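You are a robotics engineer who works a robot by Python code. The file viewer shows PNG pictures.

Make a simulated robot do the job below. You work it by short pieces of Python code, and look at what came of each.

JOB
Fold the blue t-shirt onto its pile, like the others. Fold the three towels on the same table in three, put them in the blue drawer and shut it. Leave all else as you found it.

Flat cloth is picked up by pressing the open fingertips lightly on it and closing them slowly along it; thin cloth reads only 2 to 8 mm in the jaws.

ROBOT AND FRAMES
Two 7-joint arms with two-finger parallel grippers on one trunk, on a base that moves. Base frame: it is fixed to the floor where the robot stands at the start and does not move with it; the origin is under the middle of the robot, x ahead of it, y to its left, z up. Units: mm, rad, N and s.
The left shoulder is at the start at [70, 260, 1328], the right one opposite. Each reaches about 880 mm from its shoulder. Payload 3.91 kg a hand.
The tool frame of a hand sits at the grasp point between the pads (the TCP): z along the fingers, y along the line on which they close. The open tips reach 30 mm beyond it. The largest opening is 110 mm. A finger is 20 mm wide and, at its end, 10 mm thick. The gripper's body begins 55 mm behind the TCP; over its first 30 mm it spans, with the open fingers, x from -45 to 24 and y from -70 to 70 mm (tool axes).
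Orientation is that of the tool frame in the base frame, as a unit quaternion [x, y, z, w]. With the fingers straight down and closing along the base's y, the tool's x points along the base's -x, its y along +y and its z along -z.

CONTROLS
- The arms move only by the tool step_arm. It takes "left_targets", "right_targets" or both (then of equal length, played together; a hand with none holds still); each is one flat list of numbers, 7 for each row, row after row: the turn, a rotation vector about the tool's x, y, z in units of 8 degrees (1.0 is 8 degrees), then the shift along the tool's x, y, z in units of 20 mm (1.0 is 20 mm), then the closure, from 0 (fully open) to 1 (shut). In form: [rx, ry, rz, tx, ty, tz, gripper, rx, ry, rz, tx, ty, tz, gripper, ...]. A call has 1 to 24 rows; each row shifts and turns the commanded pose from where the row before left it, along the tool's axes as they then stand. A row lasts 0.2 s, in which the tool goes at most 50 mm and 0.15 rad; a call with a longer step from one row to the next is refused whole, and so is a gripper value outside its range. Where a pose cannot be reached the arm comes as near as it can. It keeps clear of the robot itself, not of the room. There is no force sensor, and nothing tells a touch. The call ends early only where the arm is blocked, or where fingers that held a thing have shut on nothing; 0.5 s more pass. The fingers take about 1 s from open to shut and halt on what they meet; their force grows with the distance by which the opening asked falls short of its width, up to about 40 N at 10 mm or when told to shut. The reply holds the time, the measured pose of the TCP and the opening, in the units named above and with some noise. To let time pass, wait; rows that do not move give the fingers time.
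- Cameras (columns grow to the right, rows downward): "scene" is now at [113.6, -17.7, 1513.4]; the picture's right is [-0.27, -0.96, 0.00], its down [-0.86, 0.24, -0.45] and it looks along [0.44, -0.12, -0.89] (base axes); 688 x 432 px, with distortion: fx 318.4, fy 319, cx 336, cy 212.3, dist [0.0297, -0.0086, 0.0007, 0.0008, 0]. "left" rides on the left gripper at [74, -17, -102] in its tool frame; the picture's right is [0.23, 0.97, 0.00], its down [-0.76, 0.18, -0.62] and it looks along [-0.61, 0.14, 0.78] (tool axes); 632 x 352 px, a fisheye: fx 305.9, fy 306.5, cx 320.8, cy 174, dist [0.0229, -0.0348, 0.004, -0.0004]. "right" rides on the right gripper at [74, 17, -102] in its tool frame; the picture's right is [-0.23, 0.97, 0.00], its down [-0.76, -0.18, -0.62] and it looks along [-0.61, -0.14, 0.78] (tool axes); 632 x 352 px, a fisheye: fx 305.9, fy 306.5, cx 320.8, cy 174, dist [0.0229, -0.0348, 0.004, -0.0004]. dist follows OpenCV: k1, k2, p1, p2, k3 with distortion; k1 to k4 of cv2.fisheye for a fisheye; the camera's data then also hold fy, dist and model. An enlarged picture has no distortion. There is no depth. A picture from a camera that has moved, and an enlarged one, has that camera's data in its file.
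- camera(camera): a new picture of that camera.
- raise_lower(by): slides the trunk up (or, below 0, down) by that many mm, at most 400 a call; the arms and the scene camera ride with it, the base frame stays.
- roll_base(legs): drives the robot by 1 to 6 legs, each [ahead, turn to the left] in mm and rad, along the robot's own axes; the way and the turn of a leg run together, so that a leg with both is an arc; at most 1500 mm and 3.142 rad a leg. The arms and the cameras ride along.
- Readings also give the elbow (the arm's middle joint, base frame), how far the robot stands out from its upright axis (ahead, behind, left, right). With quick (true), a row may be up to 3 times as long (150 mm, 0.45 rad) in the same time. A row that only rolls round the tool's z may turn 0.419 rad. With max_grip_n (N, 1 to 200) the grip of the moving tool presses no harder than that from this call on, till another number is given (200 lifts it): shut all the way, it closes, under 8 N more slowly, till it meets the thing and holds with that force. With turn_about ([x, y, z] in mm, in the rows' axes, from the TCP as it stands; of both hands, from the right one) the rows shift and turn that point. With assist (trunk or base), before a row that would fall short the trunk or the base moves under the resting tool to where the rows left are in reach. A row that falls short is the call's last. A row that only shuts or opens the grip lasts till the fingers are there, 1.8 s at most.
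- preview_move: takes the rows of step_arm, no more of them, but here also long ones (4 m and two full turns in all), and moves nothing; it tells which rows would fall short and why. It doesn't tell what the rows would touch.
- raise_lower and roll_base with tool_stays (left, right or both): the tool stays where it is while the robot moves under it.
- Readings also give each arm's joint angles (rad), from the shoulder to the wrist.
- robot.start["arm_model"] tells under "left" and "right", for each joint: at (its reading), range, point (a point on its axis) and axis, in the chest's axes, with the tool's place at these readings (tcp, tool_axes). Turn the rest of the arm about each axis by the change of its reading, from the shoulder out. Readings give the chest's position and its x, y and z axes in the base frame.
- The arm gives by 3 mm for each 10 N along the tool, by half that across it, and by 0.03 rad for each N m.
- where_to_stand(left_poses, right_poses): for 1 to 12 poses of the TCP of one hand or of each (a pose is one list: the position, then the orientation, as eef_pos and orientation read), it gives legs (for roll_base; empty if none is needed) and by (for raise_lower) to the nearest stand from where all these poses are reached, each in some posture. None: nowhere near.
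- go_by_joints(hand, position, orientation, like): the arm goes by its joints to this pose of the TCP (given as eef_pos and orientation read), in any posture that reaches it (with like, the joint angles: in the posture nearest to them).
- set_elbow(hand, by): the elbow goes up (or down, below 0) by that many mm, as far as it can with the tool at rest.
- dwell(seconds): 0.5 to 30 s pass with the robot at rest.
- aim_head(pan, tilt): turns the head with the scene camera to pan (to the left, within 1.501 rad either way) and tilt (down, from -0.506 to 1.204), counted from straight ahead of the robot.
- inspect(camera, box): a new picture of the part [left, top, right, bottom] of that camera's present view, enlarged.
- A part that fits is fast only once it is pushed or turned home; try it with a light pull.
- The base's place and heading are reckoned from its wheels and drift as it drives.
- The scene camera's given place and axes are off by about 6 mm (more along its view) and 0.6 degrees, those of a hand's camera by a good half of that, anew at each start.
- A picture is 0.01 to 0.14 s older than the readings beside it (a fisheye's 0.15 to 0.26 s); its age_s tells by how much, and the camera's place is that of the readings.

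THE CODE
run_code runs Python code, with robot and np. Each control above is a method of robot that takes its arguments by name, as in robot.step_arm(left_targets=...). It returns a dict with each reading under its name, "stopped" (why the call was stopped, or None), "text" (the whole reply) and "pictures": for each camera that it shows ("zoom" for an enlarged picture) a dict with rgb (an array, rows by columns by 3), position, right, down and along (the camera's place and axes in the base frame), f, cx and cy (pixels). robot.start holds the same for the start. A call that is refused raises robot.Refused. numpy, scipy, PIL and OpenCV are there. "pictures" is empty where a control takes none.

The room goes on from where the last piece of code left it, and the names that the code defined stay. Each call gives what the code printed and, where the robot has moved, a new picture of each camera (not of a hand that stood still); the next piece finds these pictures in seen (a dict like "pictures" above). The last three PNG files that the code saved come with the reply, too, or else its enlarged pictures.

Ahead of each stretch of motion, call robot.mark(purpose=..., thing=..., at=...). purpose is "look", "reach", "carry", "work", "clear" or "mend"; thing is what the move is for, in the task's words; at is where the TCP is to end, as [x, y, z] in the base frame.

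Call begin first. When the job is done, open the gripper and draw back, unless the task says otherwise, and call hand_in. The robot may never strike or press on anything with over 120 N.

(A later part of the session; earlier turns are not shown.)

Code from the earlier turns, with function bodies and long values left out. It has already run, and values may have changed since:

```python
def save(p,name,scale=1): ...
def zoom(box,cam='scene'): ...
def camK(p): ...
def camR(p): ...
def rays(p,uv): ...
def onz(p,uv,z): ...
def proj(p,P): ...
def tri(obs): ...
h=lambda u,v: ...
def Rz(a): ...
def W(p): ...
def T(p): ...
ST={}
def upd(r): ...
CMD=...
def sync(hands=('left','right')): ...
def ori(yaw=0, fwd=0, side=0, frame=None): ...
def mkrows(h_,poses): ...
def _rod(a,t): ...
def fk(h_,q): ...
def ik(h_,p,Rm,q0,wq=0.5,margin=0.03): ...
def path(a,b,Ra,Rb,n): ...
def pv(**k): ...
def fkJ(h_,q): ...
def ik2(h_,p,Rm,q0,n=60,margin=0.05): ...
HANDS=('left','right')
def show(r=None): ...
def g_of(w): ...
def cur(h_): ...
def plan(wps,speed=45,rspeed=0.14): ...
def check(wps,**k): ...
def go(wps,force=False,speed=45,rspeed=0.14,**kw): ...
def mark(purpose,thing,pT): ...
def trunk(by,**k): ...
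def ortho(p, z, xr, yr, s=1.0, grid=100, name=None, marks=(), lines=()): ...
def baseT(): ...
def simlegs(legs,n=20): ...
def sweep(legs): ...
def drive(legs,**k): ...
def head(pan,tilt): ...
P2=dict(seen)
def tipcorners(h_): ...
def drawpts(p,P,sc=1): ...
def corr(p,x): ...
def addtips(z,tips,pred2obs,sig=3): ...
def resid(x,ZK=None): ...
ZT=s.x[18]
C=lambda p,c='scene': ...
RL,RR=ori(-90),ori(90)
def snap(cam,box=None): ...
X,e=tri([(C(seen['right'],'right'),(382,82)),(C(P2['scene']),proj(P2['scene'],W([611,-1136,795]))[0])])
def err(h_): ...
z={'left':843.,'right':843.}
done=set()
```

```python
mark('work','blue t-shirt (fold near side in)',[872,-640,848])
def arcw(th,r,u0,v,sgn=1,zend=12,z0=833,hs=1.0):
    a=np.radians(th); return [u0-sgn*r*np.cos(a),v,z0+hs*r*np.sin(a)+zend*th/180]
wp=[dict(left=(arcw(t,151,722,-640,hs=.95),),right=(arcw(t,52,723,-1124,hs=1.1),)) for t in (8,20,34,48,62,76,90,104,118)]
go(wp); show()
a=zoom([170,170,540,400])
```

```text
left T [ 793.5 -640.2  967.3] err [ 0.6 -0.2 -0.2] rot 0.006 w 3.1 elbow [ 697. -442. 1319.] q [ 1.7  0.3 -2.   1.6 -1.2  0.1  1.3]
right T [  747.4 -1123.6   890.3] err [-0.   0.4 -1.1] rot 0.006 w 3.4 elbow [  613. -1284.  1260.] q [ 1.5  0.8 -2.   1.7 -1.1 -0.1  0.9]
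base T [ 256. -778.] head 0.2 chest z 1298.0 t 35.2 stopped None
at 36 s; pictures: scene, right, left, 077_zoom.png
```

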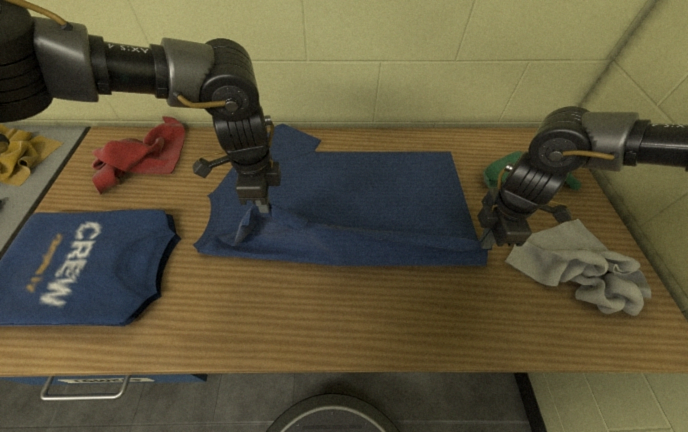

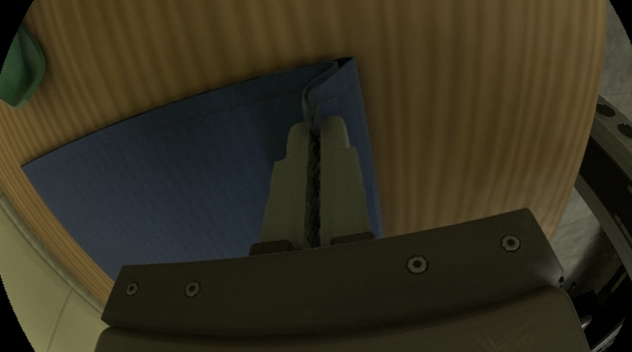

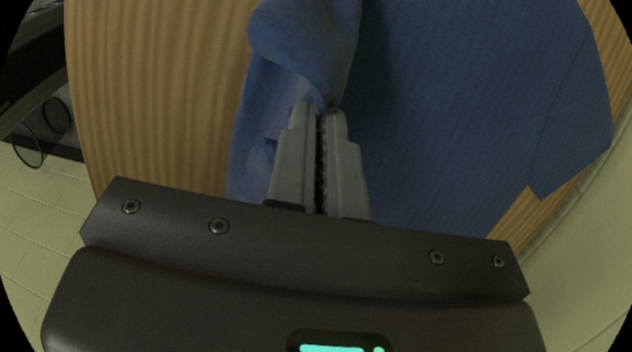

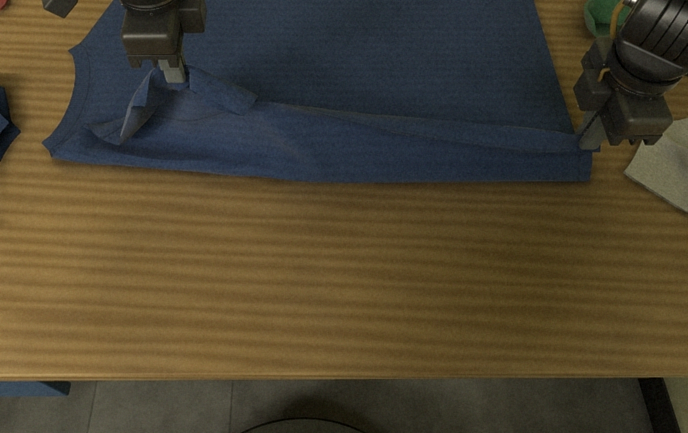

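```python
def top(ur,vr,z=803,s=1.0,name='a.png',nz=(2,2),marks=(),lines=(),grid=100):
    p=snap('scene'); ps=[p]
    us=np.linspace(ur[0],ur[1],nz[0]+1); vs=np.linspace(vr[0],vr[1],nz[1]+1)
    for i in range(nz[0]):
        for j in range(nz[1]):
            uv=proj(p,W([[u,v,z] for u in us[i:i+2] for v in vs[j:j+2]])); lo=np.maximum(uv.min(0)-4,0); hi=np.minimum(uv.max(0)+4,[687,431])
            if (hi-lo).min()>10: ps.append(snap('scene',[int(lo[0]),int(lo[1]),int(hi[0]),int(hi[1])]))
    raw=ortho(ps,z,ur,vr,s=s,name=name,marks=marks,lines=lines,grid=grid); return ps,raw
ps,_=top((600,1280),(-1200,-380),s=1.3,lines=[[(724,-400),(724,-1200)]])
save(zoom([180,180,340,280]),'b.png',1.5)
```

```text
at 36 s; pictures: a.png, b.png
```

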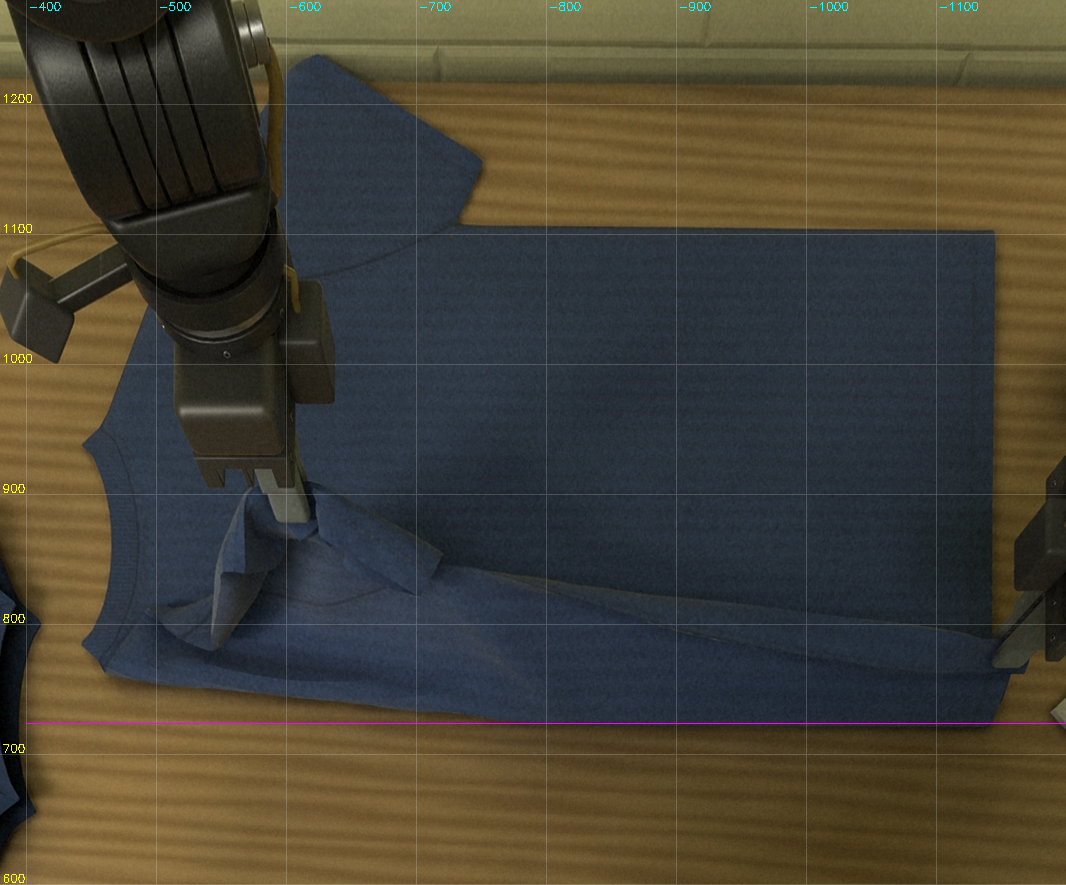

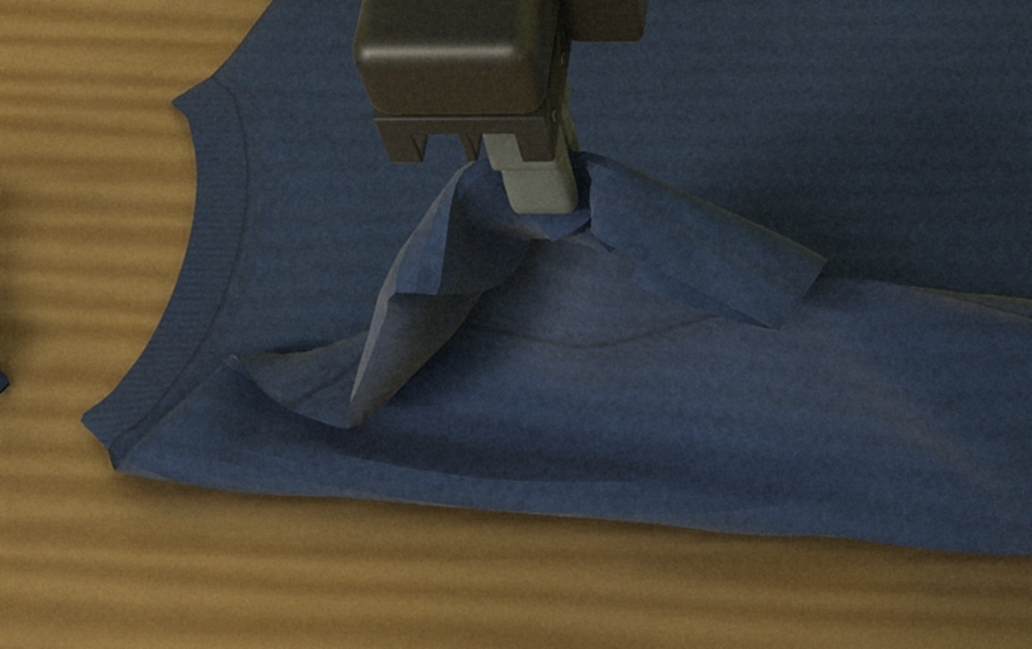

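```python
Z0=833
wp=[dict(left=([748,-640,Z0+172],),right=([735,-1124,Z0+62],),v=30),
    dict(left=([712,-640,Z0+140],),right=([724,-1124,Z0+56],),v=30),
    dict(left=([790,-640,Z0+78],),right=([752,-1124,Z0+36],),v=30),
    dict(left=([864,-640,Z0+12],),right=([778,-1124,Z0+12],),v=30)]
go(wp); show()
ps,_=top((600,1280),(-1200,-380),s=1.3,lines=[[(724,-400),(724,-1200)]])
```

```text
left T [ 864.6 -640.9  844.8] err [ 0.6 -0.9 -0.2] rot 0.004 w 3.1 elbow [ 698. -517. 1227.] q [ 1.4  0.1 -2.1  1.  -1.   0.2  1. ]
right T [  777.4 -1123.8   844.3] err [-0.6  0.2 -0.7] rot 0.004 w 3.4 elbow [  627. -1257.  1230.] q [ 1.4  0.7 -2.   1.5 -1.1 -0.1  0.8]
base T [ 256. -778.] head 0.2 chest z 1298.9 t 38.7 stopped None
at 39 s; pictures: scene, right, left, a.png
```

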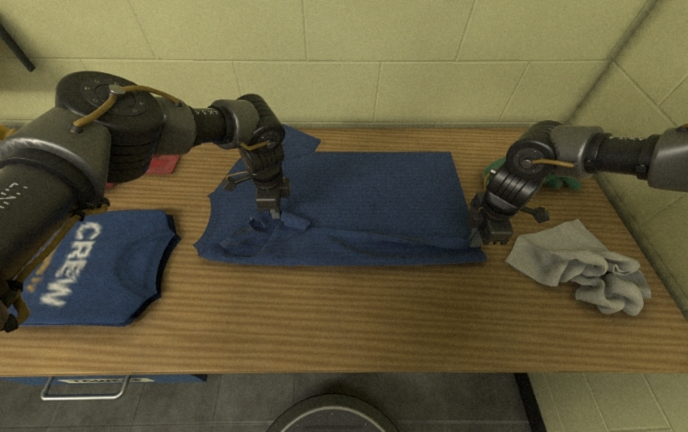

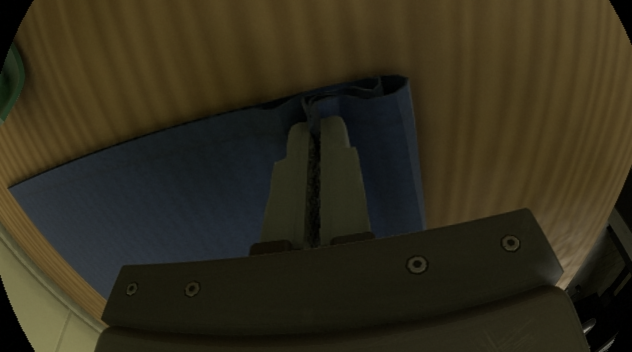

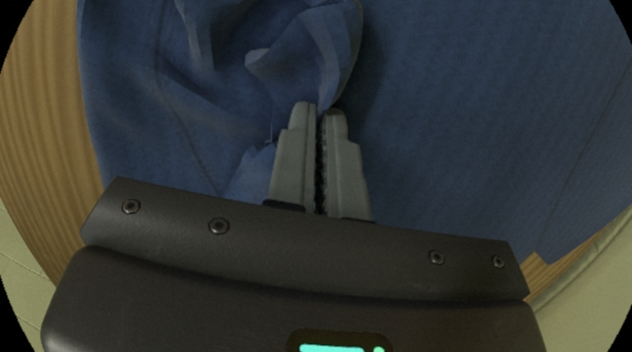

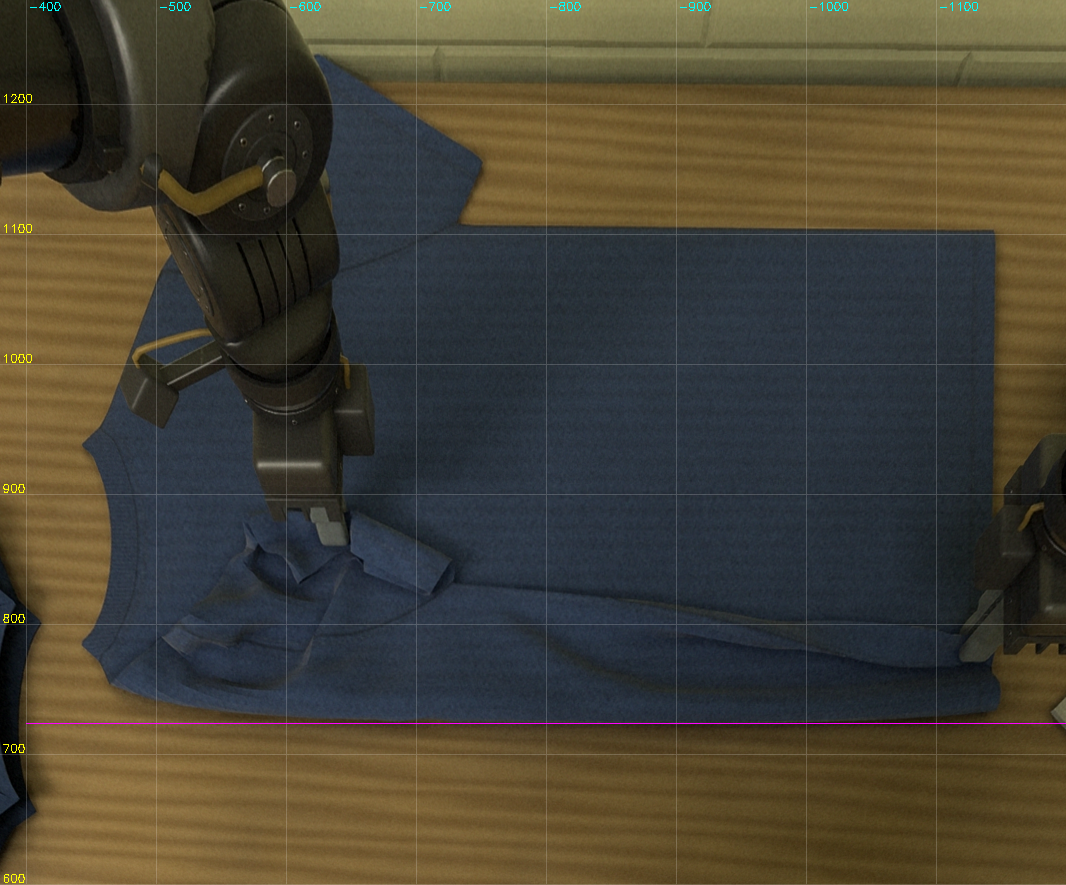

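```python
mark('clear','blue t-shirt',[880,-600,950])
go([dict(left=([878,-640,Z0+12],None,g_of(40)),right=([792,-1124,Z0+12],None,g_of(40)),n=3),
    dict(left=([885,-636,Z0+55],None,g_of(45)),right=([805,-1126,Z0+55],None,g_of(45)),n=2)]); show()
ps,_=top((600,1280),(-1200,-380),s=1.3,lines=[[(724,-400),(724,-1200)]])
```

```text
left T [ 886.  -636.5  887.6] err [ 1.  -0.5 -0.4] rot 0.006 w 45.2 elbow [ 703. -519. 1254.] q [ 1.5  0.1 -2.1  0.9 -1.1  0.3  0.9]
right T [  805.  -1125.4   887.3] err [-0.   0.6 -0.7] rot 0.005 w 45.9 elbow [  636. -1252.  1257.] q [ 1.5  0.7 -2.   1.4 -1.1 -0.   0.8]
base T [ 256. -778.] head 0.2 chest z 1300.1 t 40.8 stopped None
at 41 s; pictures: scene, right, left, a.png
```

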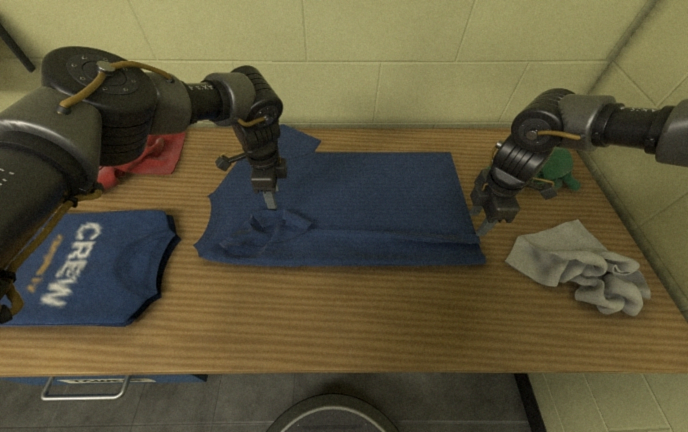

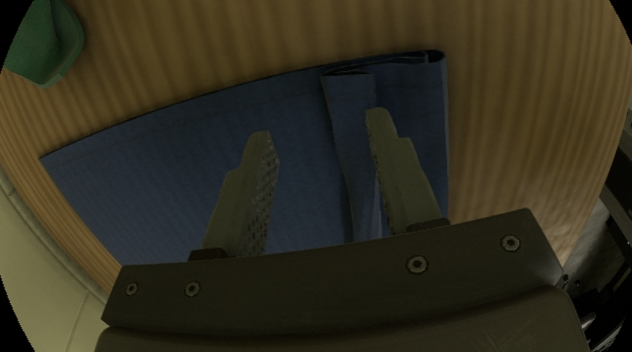

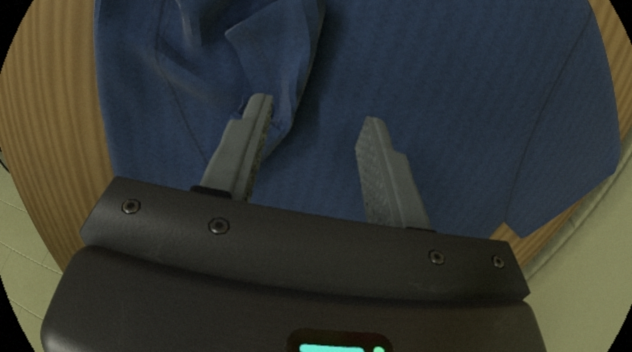

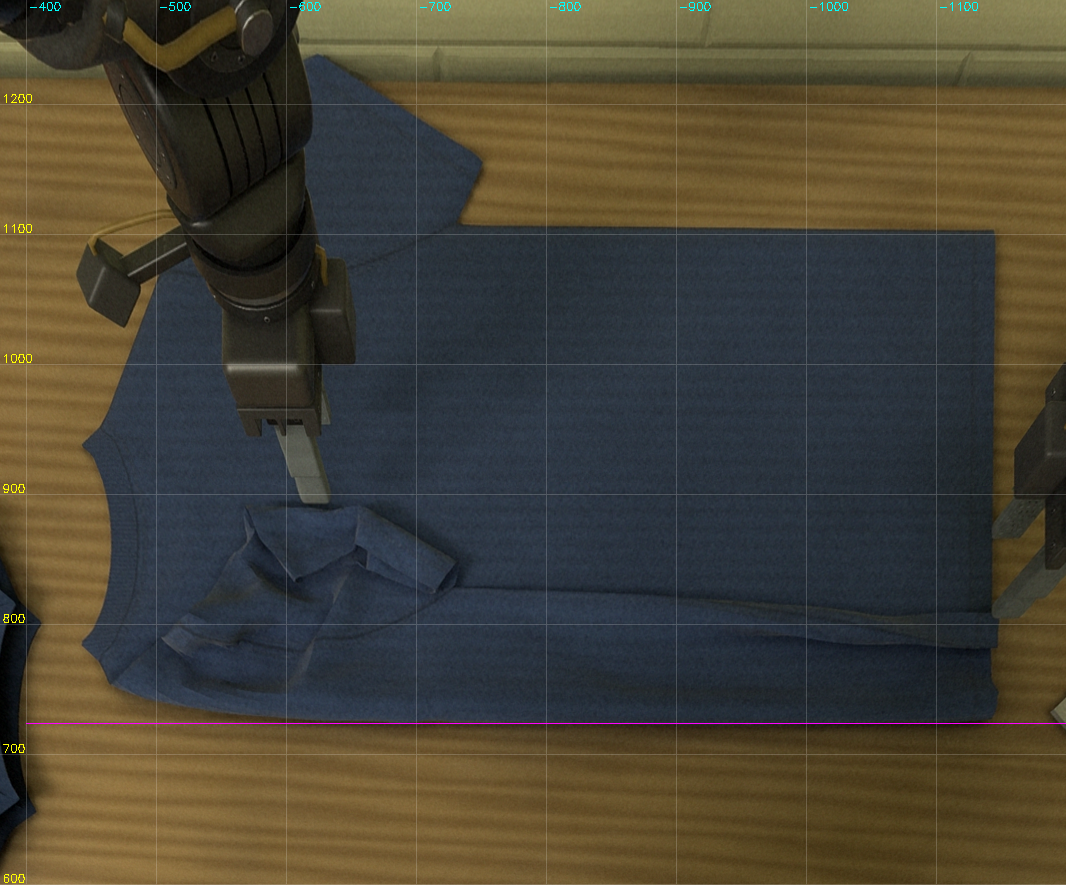

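```python
def gain(p,g=1.8):
    a=p['rgb'] if isinstance(p,dict) else p
    return np.clip(255*(a/255.*g)**0.9,0,255).astype(np.uint8)
zA=snap('scene',[205,195,325,270]); save(gain(zA),'a.png',1.6)
zB=snap('left',[90,0,370,200]); save(gain(zB),'b.png',1.4)
print({k:v for k,v in zB.items() if k!='rgb'},zB['rgb'].shape)
```

```text
{'position': array([1014.7, -213.1,  992.5]), 'right': array([ 0.8,  0.6, -0. ]), 'down': array([ 0.4, -0.6,  0.6]), 'along': array([ 0.4, -0.5, -0.8]), 'f': 487.6, 'cx': 543.3, 'cy': 494.6, 'age_s': 0.207} (632, 632, 3)
at 41 s; pictures: a.png, b.png
```

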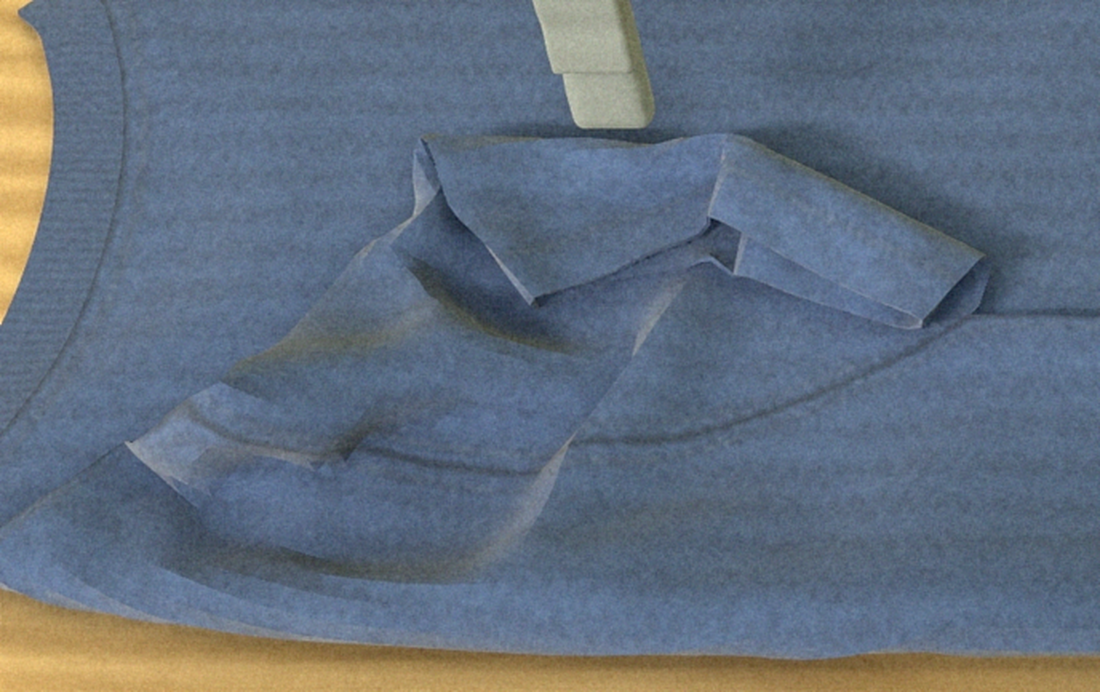

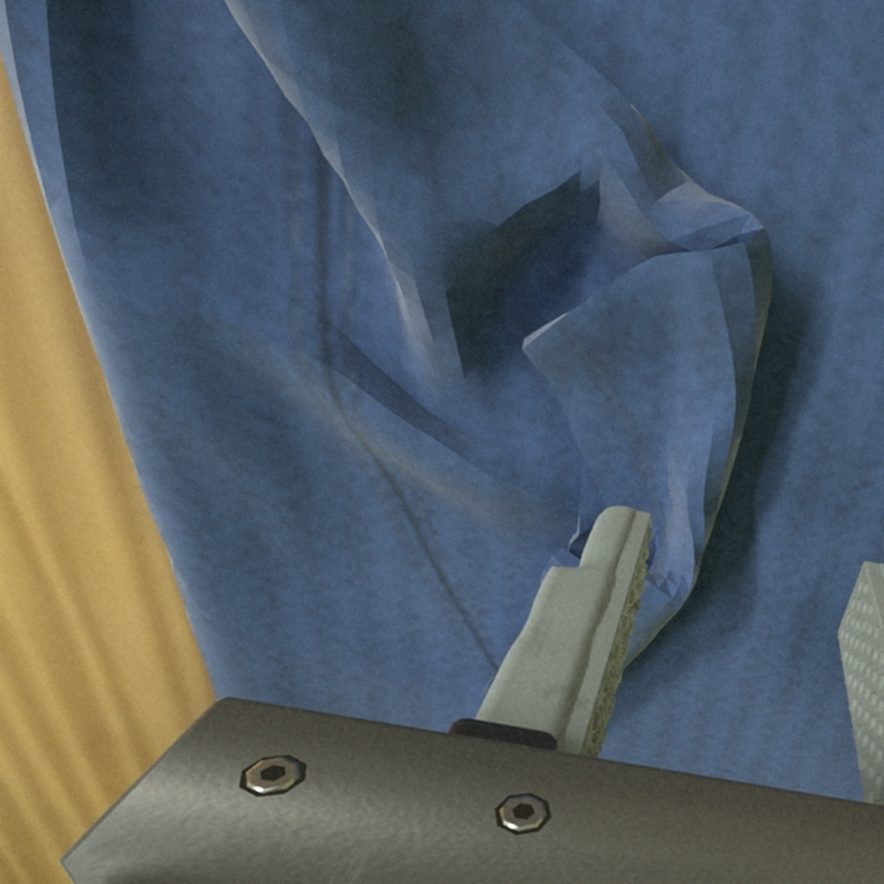

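```python
def tr2(pa,a,pb,b):
    X,e=tri([(pa,np.array(a,float)),(pb,np.array(b,float))]); return T(X).round(1),np.round(e,1)
print(tr2(zA,(537/1.6,303/1.6),zB,(524/1.4,346/1.4)))
print(tr2(zA,(424/1.6,138/1.6),zB,(760/1.4,228/1.4)))
R0=ori(0)
print(check([dict(left=([845,-607,875],R0,g_of(40))),dict(left=([845,-607,838],)),dict(left=([890,-603,880],)),dict(left=([935,-600,845],ori(0,15)))]))
```

```text
(array([ 824.8, -611.5,  815.9]), array([0.3, 0.4]))
(array([ 873.8, -576. ,  825. ]), array([0.2, 0.4]))
(17, 'every row is in reach')
at 41 s; pictures: scene
```

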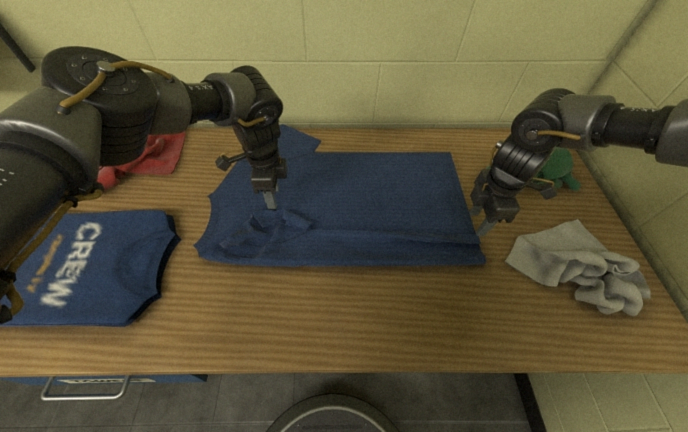

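```python
mark('mend','blue t-shirt (doubled-back sleeve tip)',[836,-613,837])
go([dict(left=([838,-613,872],R0,g_of(44))),dict(left=([836,-613,837],),v=20),dict(left=(None,None,g_of(15)),n=4),dict(left=(None,None,1)),dict(left=([842,-612,858],),n=2)]); show()
save(gain(zoom([205,175,325,250])),'a.png',1.3)
```

```text
left T [ 842.7 -613.1  858. ] err [ 0.7 -1.1  0. ] rot 0.004 w 3.7 elbow [ 687. -457. 1200.] q [ 1.3  0.2 -1.7  1.1 -1.2 -0.1  2.4]
right T [  805.1 -1125.6   887. ] err [ 0.1  0.4 -1. ] rot 0.002 w 45.9 elbow [  636. -1251.  1257.] q [ 1.5  0.7 -2.   1.4 -1.1 -0.   0.8]
base T [ 256. -778.] head 0.2 chest z 1298.8 t 47.1 stopped None
at 47 s; pictures: scene, left, a.png
```

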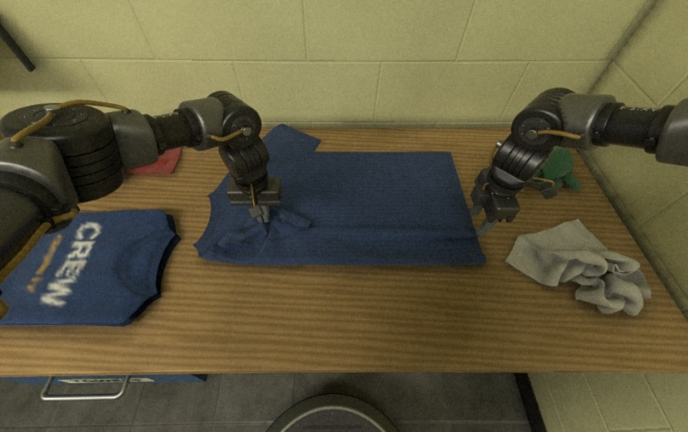

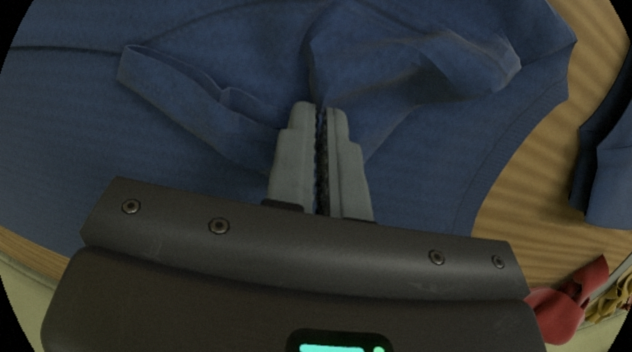

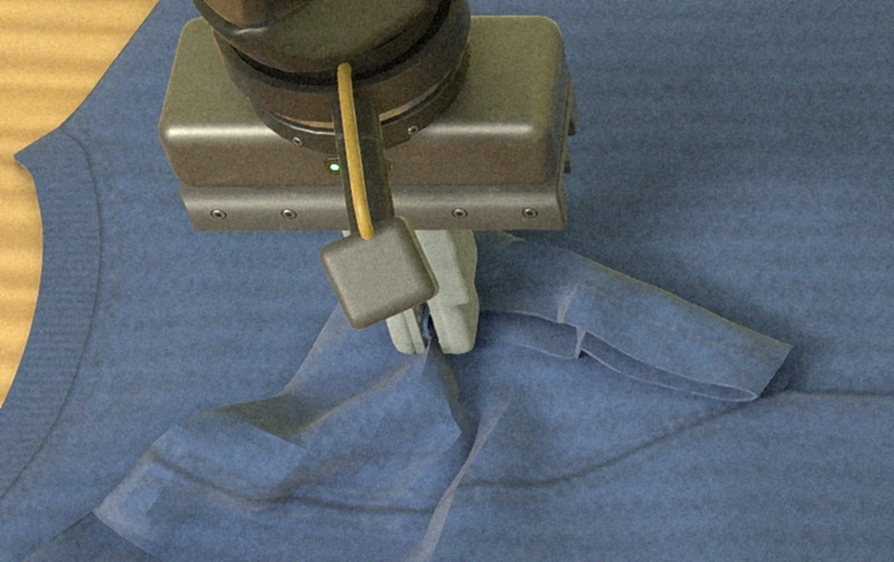

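```python
go([dict(left=([862,-608,850],),n=2),dict(left=(None,None,g_of(44)),n=2),dict(left=([868,-608,880],),n=1)]); show()
zA=snap('scene',[205,185,325,260]); save(gain(zA),'a.png',1.4)
zB=snap('left',[180,0,460,220]); save(gain(zB),'b.png',1.4)
```

```text
left T [ 868.4 -609.1  880.2] err [ 0.4 -1.1  0.2] rot 0.004 w 43.9 elbow [ 693. -471. 1215.] q [ 1.4  0.2 -1.7  1.  -1.3 -0.1  2.3]
right T [  805.  -1125.8   886.9] err [ 0.   0.2 -1.1] rot 0.002 w 45.9 elbow [  636. -1251.  1257.] q [ 1.5  0.7 -2.   1.4 -1.1 -0.   0.8]
base T [ 256. -778.] head 0.2 chest z 1298.8 t 48.9 stopped None
at 49 s; pictures: scene, left, a.png, b.png
```

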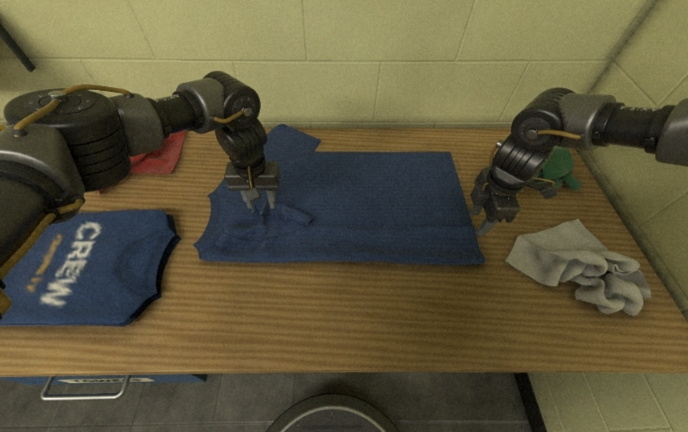

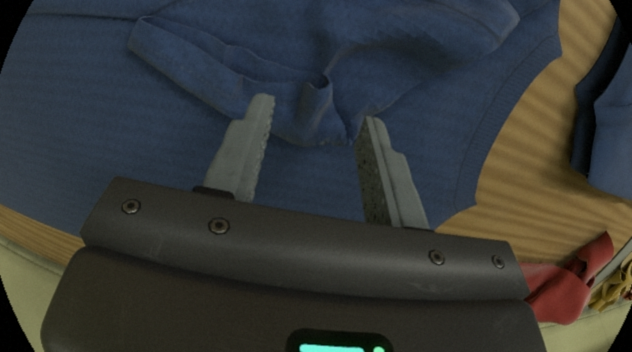

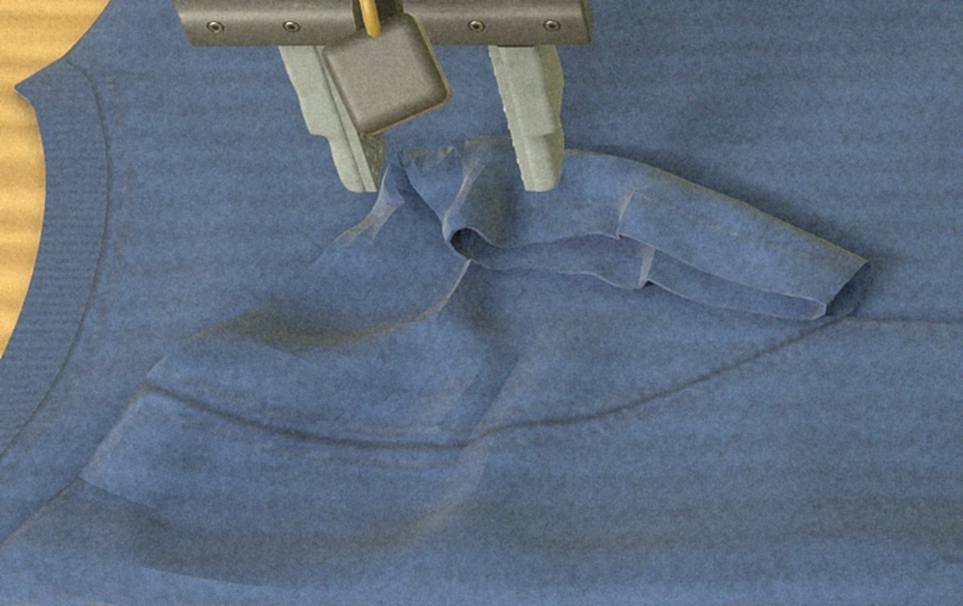

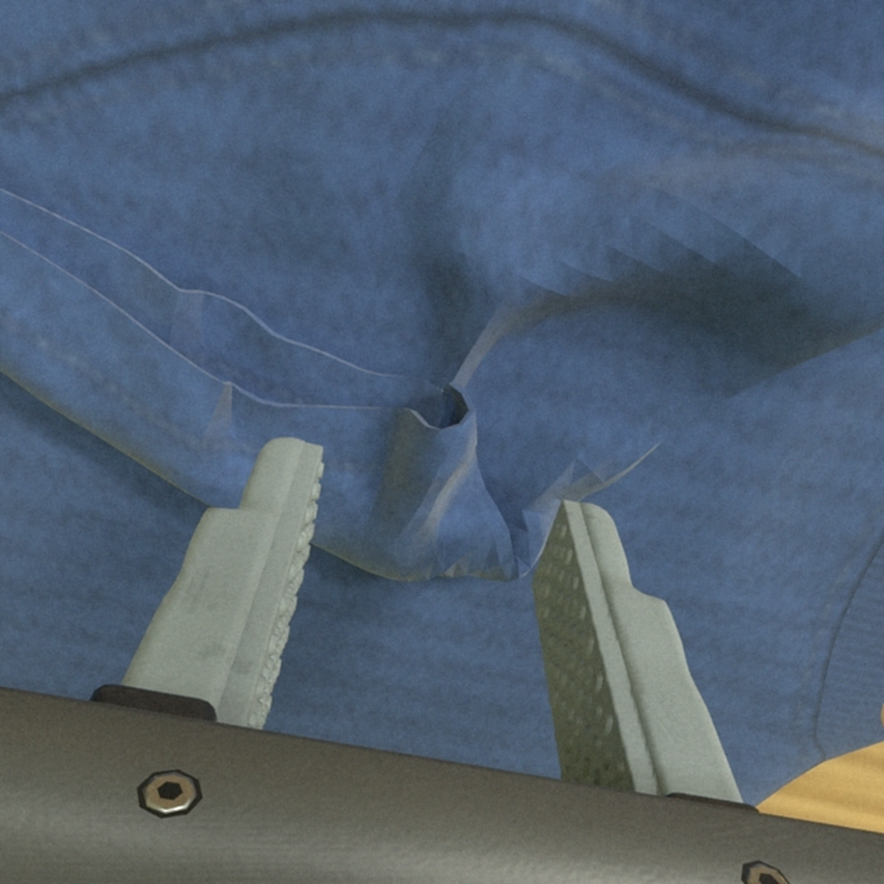

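```python
print(tr2(zA,(462/1.4,229/1.4),zB,(440/1.4,428/1.4)))
print(tr2(zA,(621/1.4,236/1.4),zB,(230/1.4,384/1.4)))
print(tr2(zA,(641/1.4,286/1.4),zB,(180/1.4,290/1.4)))
ps,_=top((680,1000),(-800,-420),s=2,nz=(1,1),lines=[[(724,-400),(724,-1200)]],grid=50)
```

```text
(array([ 858.4, -609.3,  830.5]), array([3.5, 5.5]))
(array([ 865.4, -655.2,  815.7]), array([1.1, 1.7]))
(array([ 846.5, -664.4,  817.5]), array([5.2, 8.3]))
at 49 s; pictures: a.png
```

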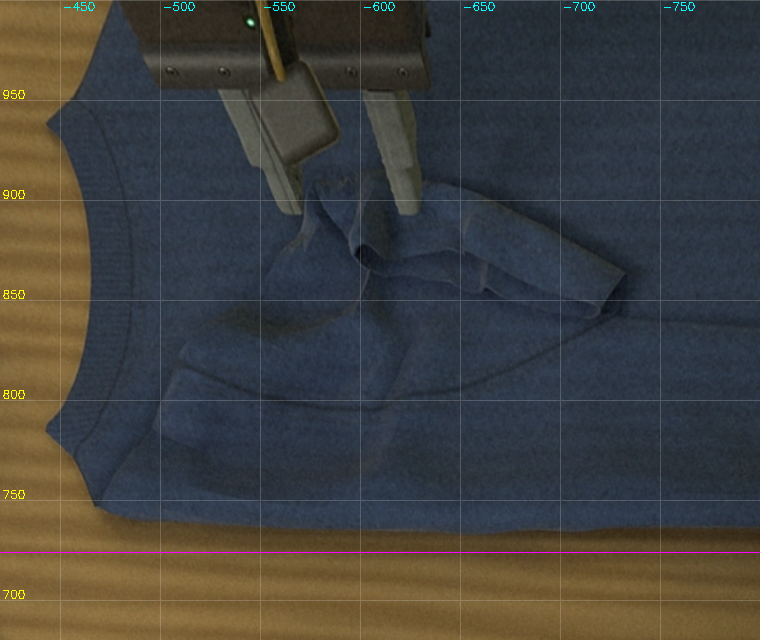

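```python
mark('mend','blue t-shirt (turn sleeve end flat)',[935,-606,842])
go([dict(left=([866,-609,847],None,g_of(32)),v=20),dict(left=(None,None,g_of(15)),n=2),dict(left=(None,None,1)),dict(left=([895,-607,868],),n=2)]); show()
save(gain(zoom([205,175,325,250])),'a.png',1.3)
```

```text
left T [ 895.3 -607.7  868.7] err [ 0.3 -0.7  0.7] rot 0.005 w 3.4 elbow [ 695. -509. 1211.] q [ 1.4  0.1 -1.8  0.7 -1.2  0.1  2.2]
right T [  805.  -1125.5   887. ] err [ 0.   0.5 -1. ] rot 0.002 w 45.9 elbow [  636. -1252.  1257.] q [ 1.5  0.7 -2.   1.4 -1.1 -0.   0.8]
base T [ 256. -778.] head 0.2 chest z 1298.4 t 52.2 stopped None
at 53 s; pictures: scene, left, a.png
```

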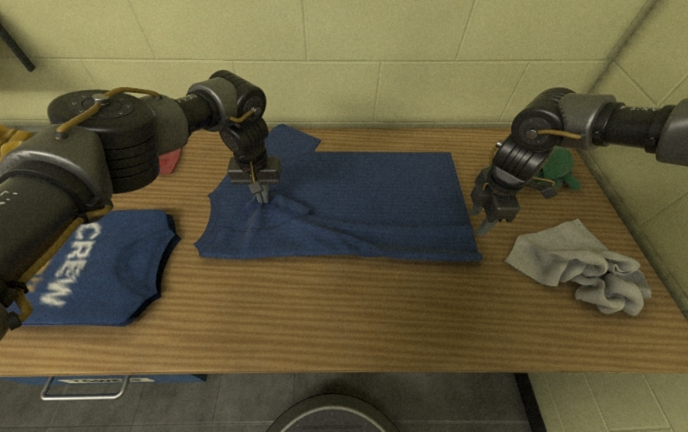

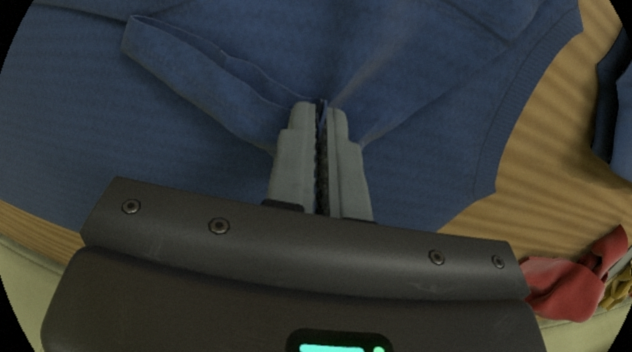

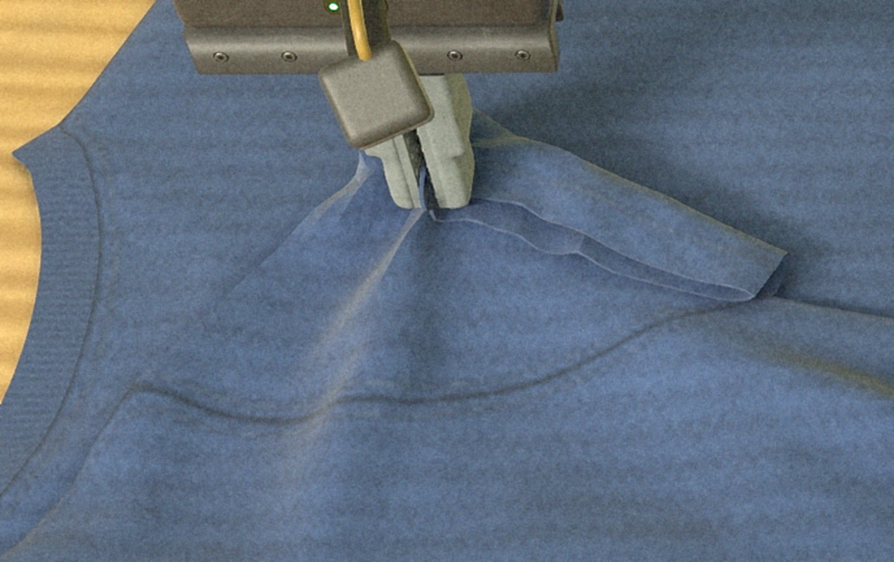

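```python
ps,_=top((650,1280),(-1200,-380),s=1.3,lines=[[(724,-400),(724,-1200)]])
```

```text
at 53 s; pictures: a.png
```

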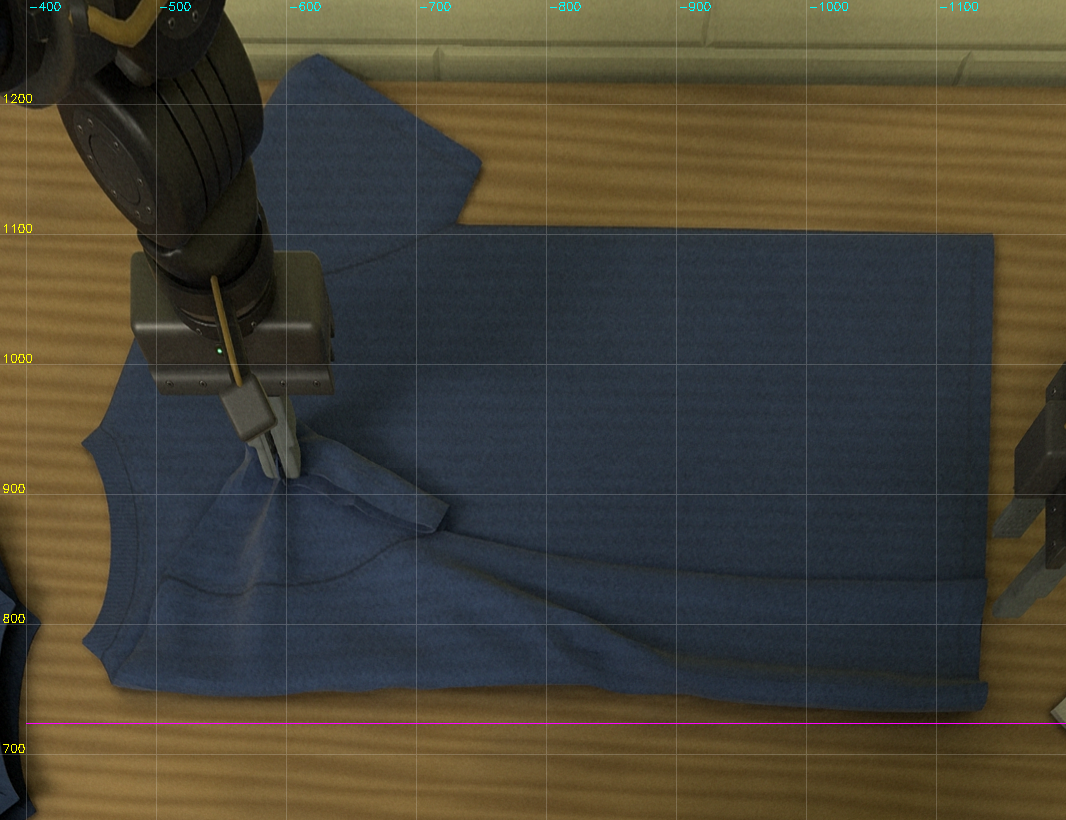

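```python
mark('mend','blue t-shirt (lay near flap on its line)',[848,-610,845])
go([dict(left=([765,-610,Z0+146],),v=35),dict(left=([712,-612,Z0+126],),v=28),dict(left=([780,-612,Z0+70],),v=30),dict(left=([846,-612,Z0+14],),v=30)]); show()
ps,_=top((650,1280),(-1200,-380),s=1.3,lines=[[(724,-400),(724,-1200)]])
```

```text
Traceback (most recent call last):
  File "code32", line 3, in <module>
    go([dict(left=([765,-610,Z0+146],),v=35),dict(left=([712,-612,Z0+126],),v=28),dict(left=([780,-612,Z0+70],),v=30),dict(left=([846,-612,Z0+14],),v=30)]); show()
    ~~^^^^^^^^^^^^^^^^^^^^^^^^^^^^^^^^^^^^^^^^^^^^^^^^^^^^^^^^^^^^^^^^^^^^^^^^^^^^^^^^^^^^^^^^^^^^^^^^^^^^^^^^^^^^^^^^^^^^^^^^^^^^^^^^^^^^^^^^^^^^^^^^^^^^^
  File "code12", line 33, in go
    if 'short' in t: raise RuntimeError('NOT MOVED: '+t)
                     ^^^^^^^^^^^^^^^^^^^^^^^^^^^^^^^^^^^
RuntimeError: NOT MOVED: left hand would fall short: row 8 (row 8: joint 5, 7 at its end (1 is at the shoulder); short by 11.0 mm and 0.0 rad; another posture of the arm reaches the last pose
at 53 s; pictures: scene
```

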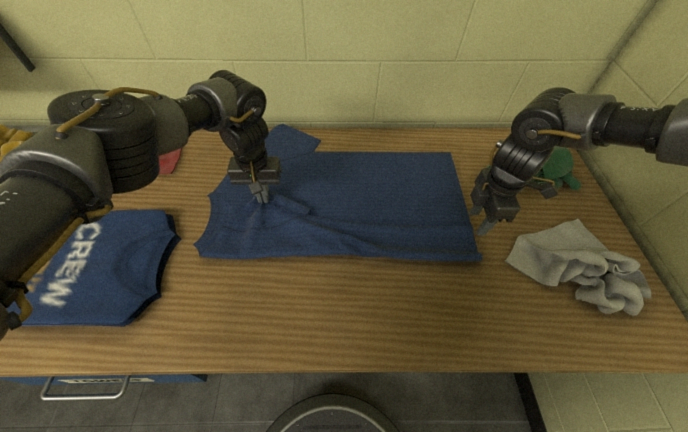

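```python
def tp(tip,R,g=None):
    return (np.array(tip,float)-30*T(R.apply([0,0,1])),R,g)
ZC=803
Ra=ori(-22,8)
go([dict(left=tp([765,-610,ZC+146],Ra),v=35),dict(left=tp([712,-612,ZC+126],Ra),v=28),dict(left=tp([780,-612,ZC+70],ori(-12,4)),v=30),dict(left=tp([846,-612,ZC+14],R0),v=30)]); show()
ps,_=top((650,1280),(-1200,-380),s=1.3,lines=[[(724,-400),(724,-1200)]])
```

```text
left T [ 846.3 -613.3  846.8] err [ 0.3 -1.3 -0.2] rot 0.007 w 3.4 elbow [ 692. -467. 1214.] q [ 1.4  0.2 -1.9  1.1 -1.1  0.   2.5]
right T [  805.3 -1125.7   886.7] err [ 0.3  0.3 -1.3] rot 0.002 w 45.9 elbow [  636. -1251.  1257.] q [ 1.5  0.7 -2.   1.4 -1.1 -0.   0.8]
base T [ 256. -778.] head 0.2 chest z 1298.7 t 56.0 stopped None
at 56 s; pictures: scene, left, a.png
```

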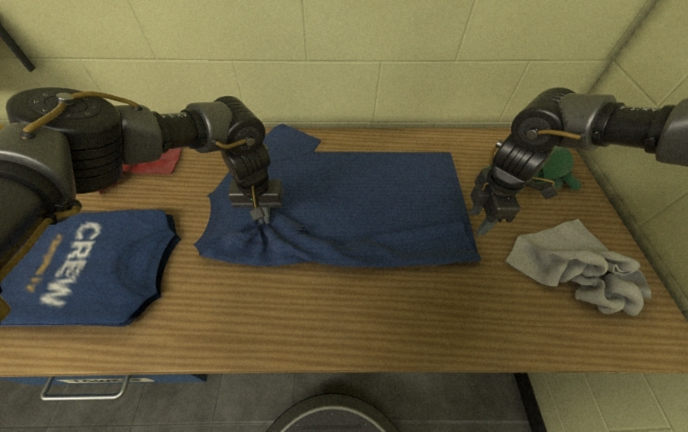

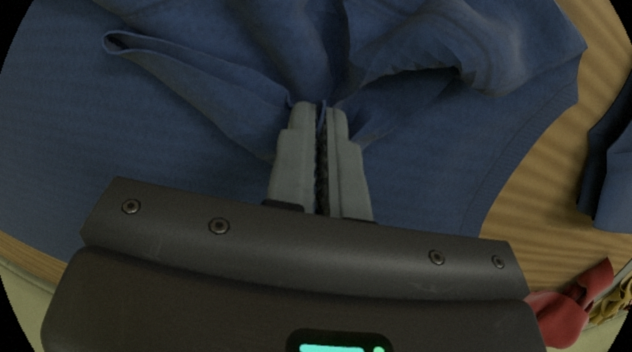

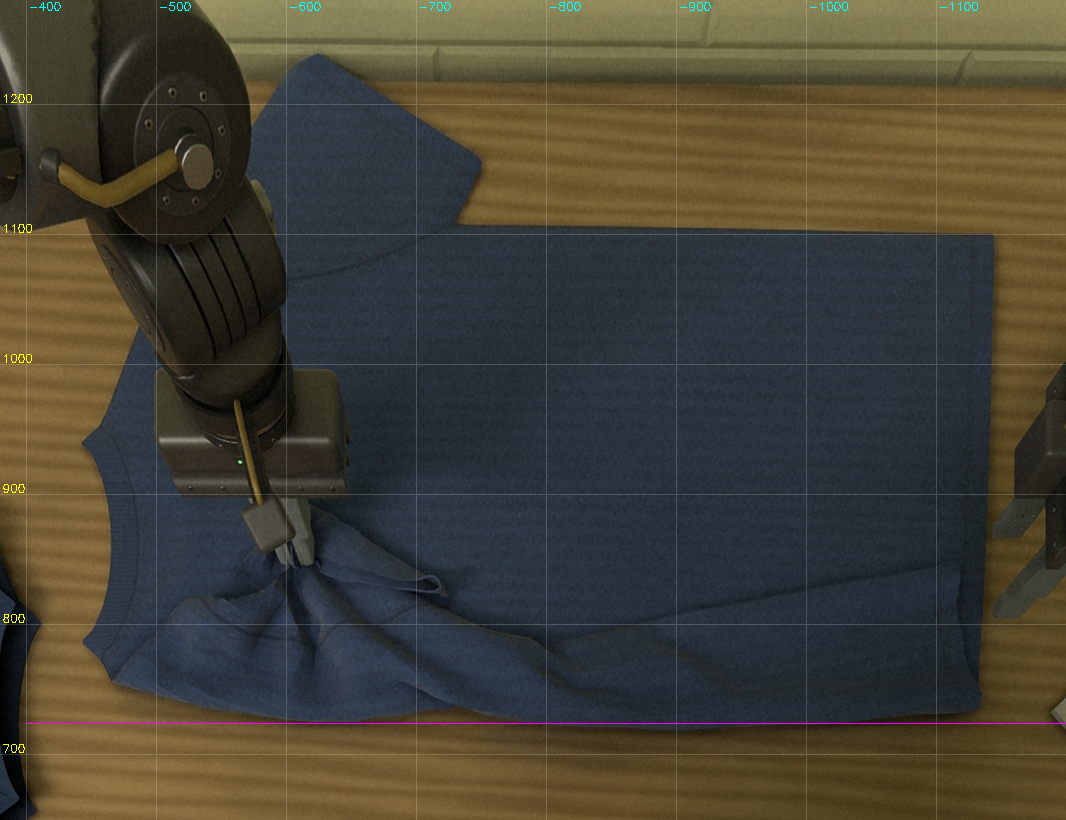

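```python
go([dict(left=tp([876,-610,ZC+14],R0),v=15)]); show()
ps,_=top((650,1280),(-1200,-380),s=1.3,lines=[[(724,-400),(724,-1200)]])
```

```text
left T [ 876.5 -610.8  846.9] err [ 0.5 -0.8 -0.1] rot 0.007 w 3.4 elbow [ 694. -496. 1211.] q [ 1.4  0.1 -2.   0.9 -1.1  0.1  2.4]
right T [  805.2 -1125.7   886.9] err [ 0.2  0.3 -1.1] rot 0.002 w 45.9 elbow [  636. -1251.  1257.] q [ 1.5  0.7 -2.   1.4 -1.1 -0.   0.8]
base T [ 256. -778.] head 0.2 chest z 1298.7 t 57.5 stopped None
at 58 s; pictures: scene, left, a.png
```

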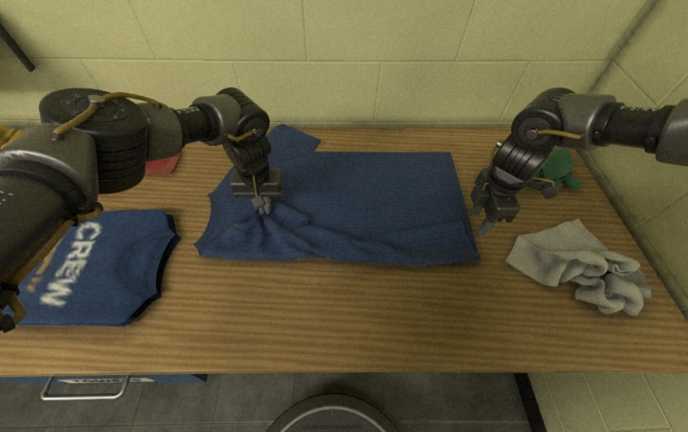

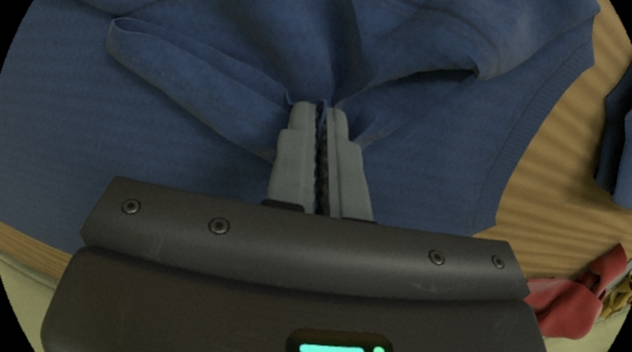

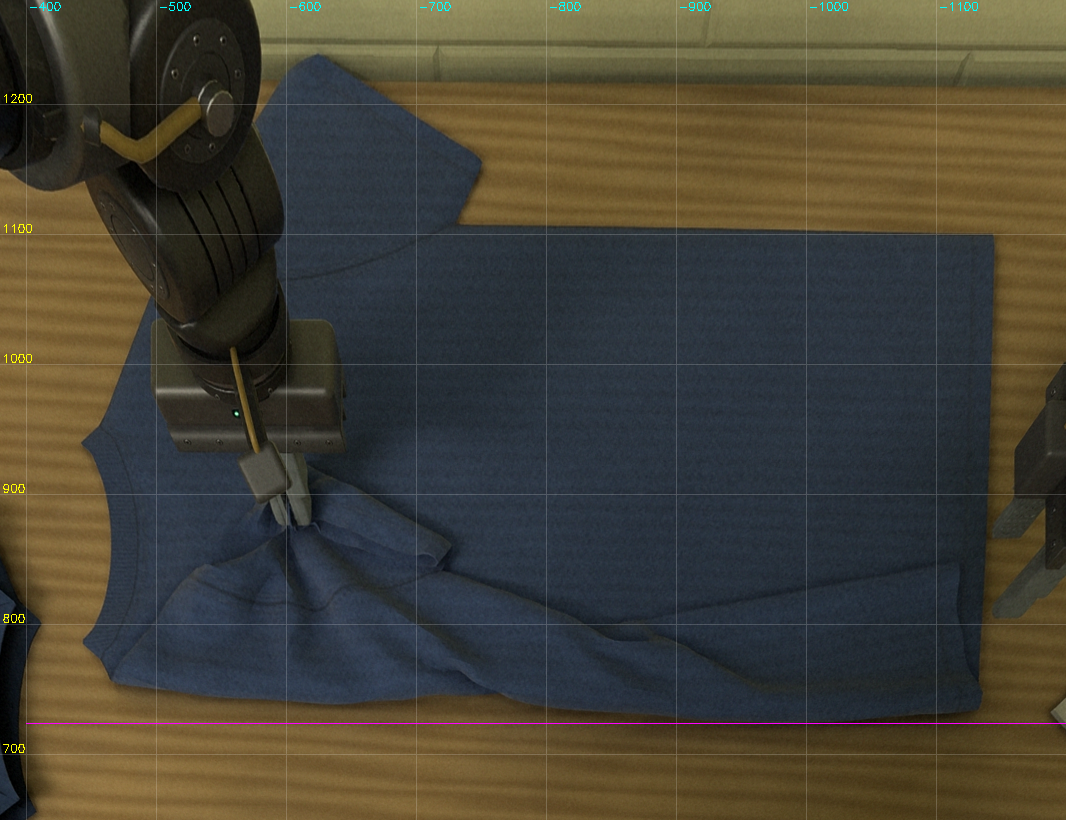

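```python
mark('mend','blue t-shirt (stretch the near flap edge)',[832,-1103,835])
go([dict(right=([832,-1103,852],RR,g_of(38)),v=30)]); show()
zB=snap('right',[200,40,440,220]); save(gain(zB,2.5),'b.png')
_=ortho(zB,806,(770,900),(-1170,-1040),s=5,grid=10,name='a.png')
```

```text
left T [ 876.3 -610.8  847.1] err [ 0.3 -0.8  0.1] rot 0.007 w 3.4 elbow [ 694. -496. 1211.] q [ 1.4  0.1 -2.   0.9 -1.1  0.1  2.4]
right T [  831.8 -1102.9   850.8] err [-0.2  0.1 -1.2] rot 0.003 w 37.7 elbow [  656. -1210.  1230.] q [ 1.4  0.6 -2.   1.2 -1.1  0.   0.7]
base T [ 256. -778.] head 0.2 chest z 1298.7 t 58.6 stopped None
at 59 s; pictures: scene, right, b.png, a.png
```

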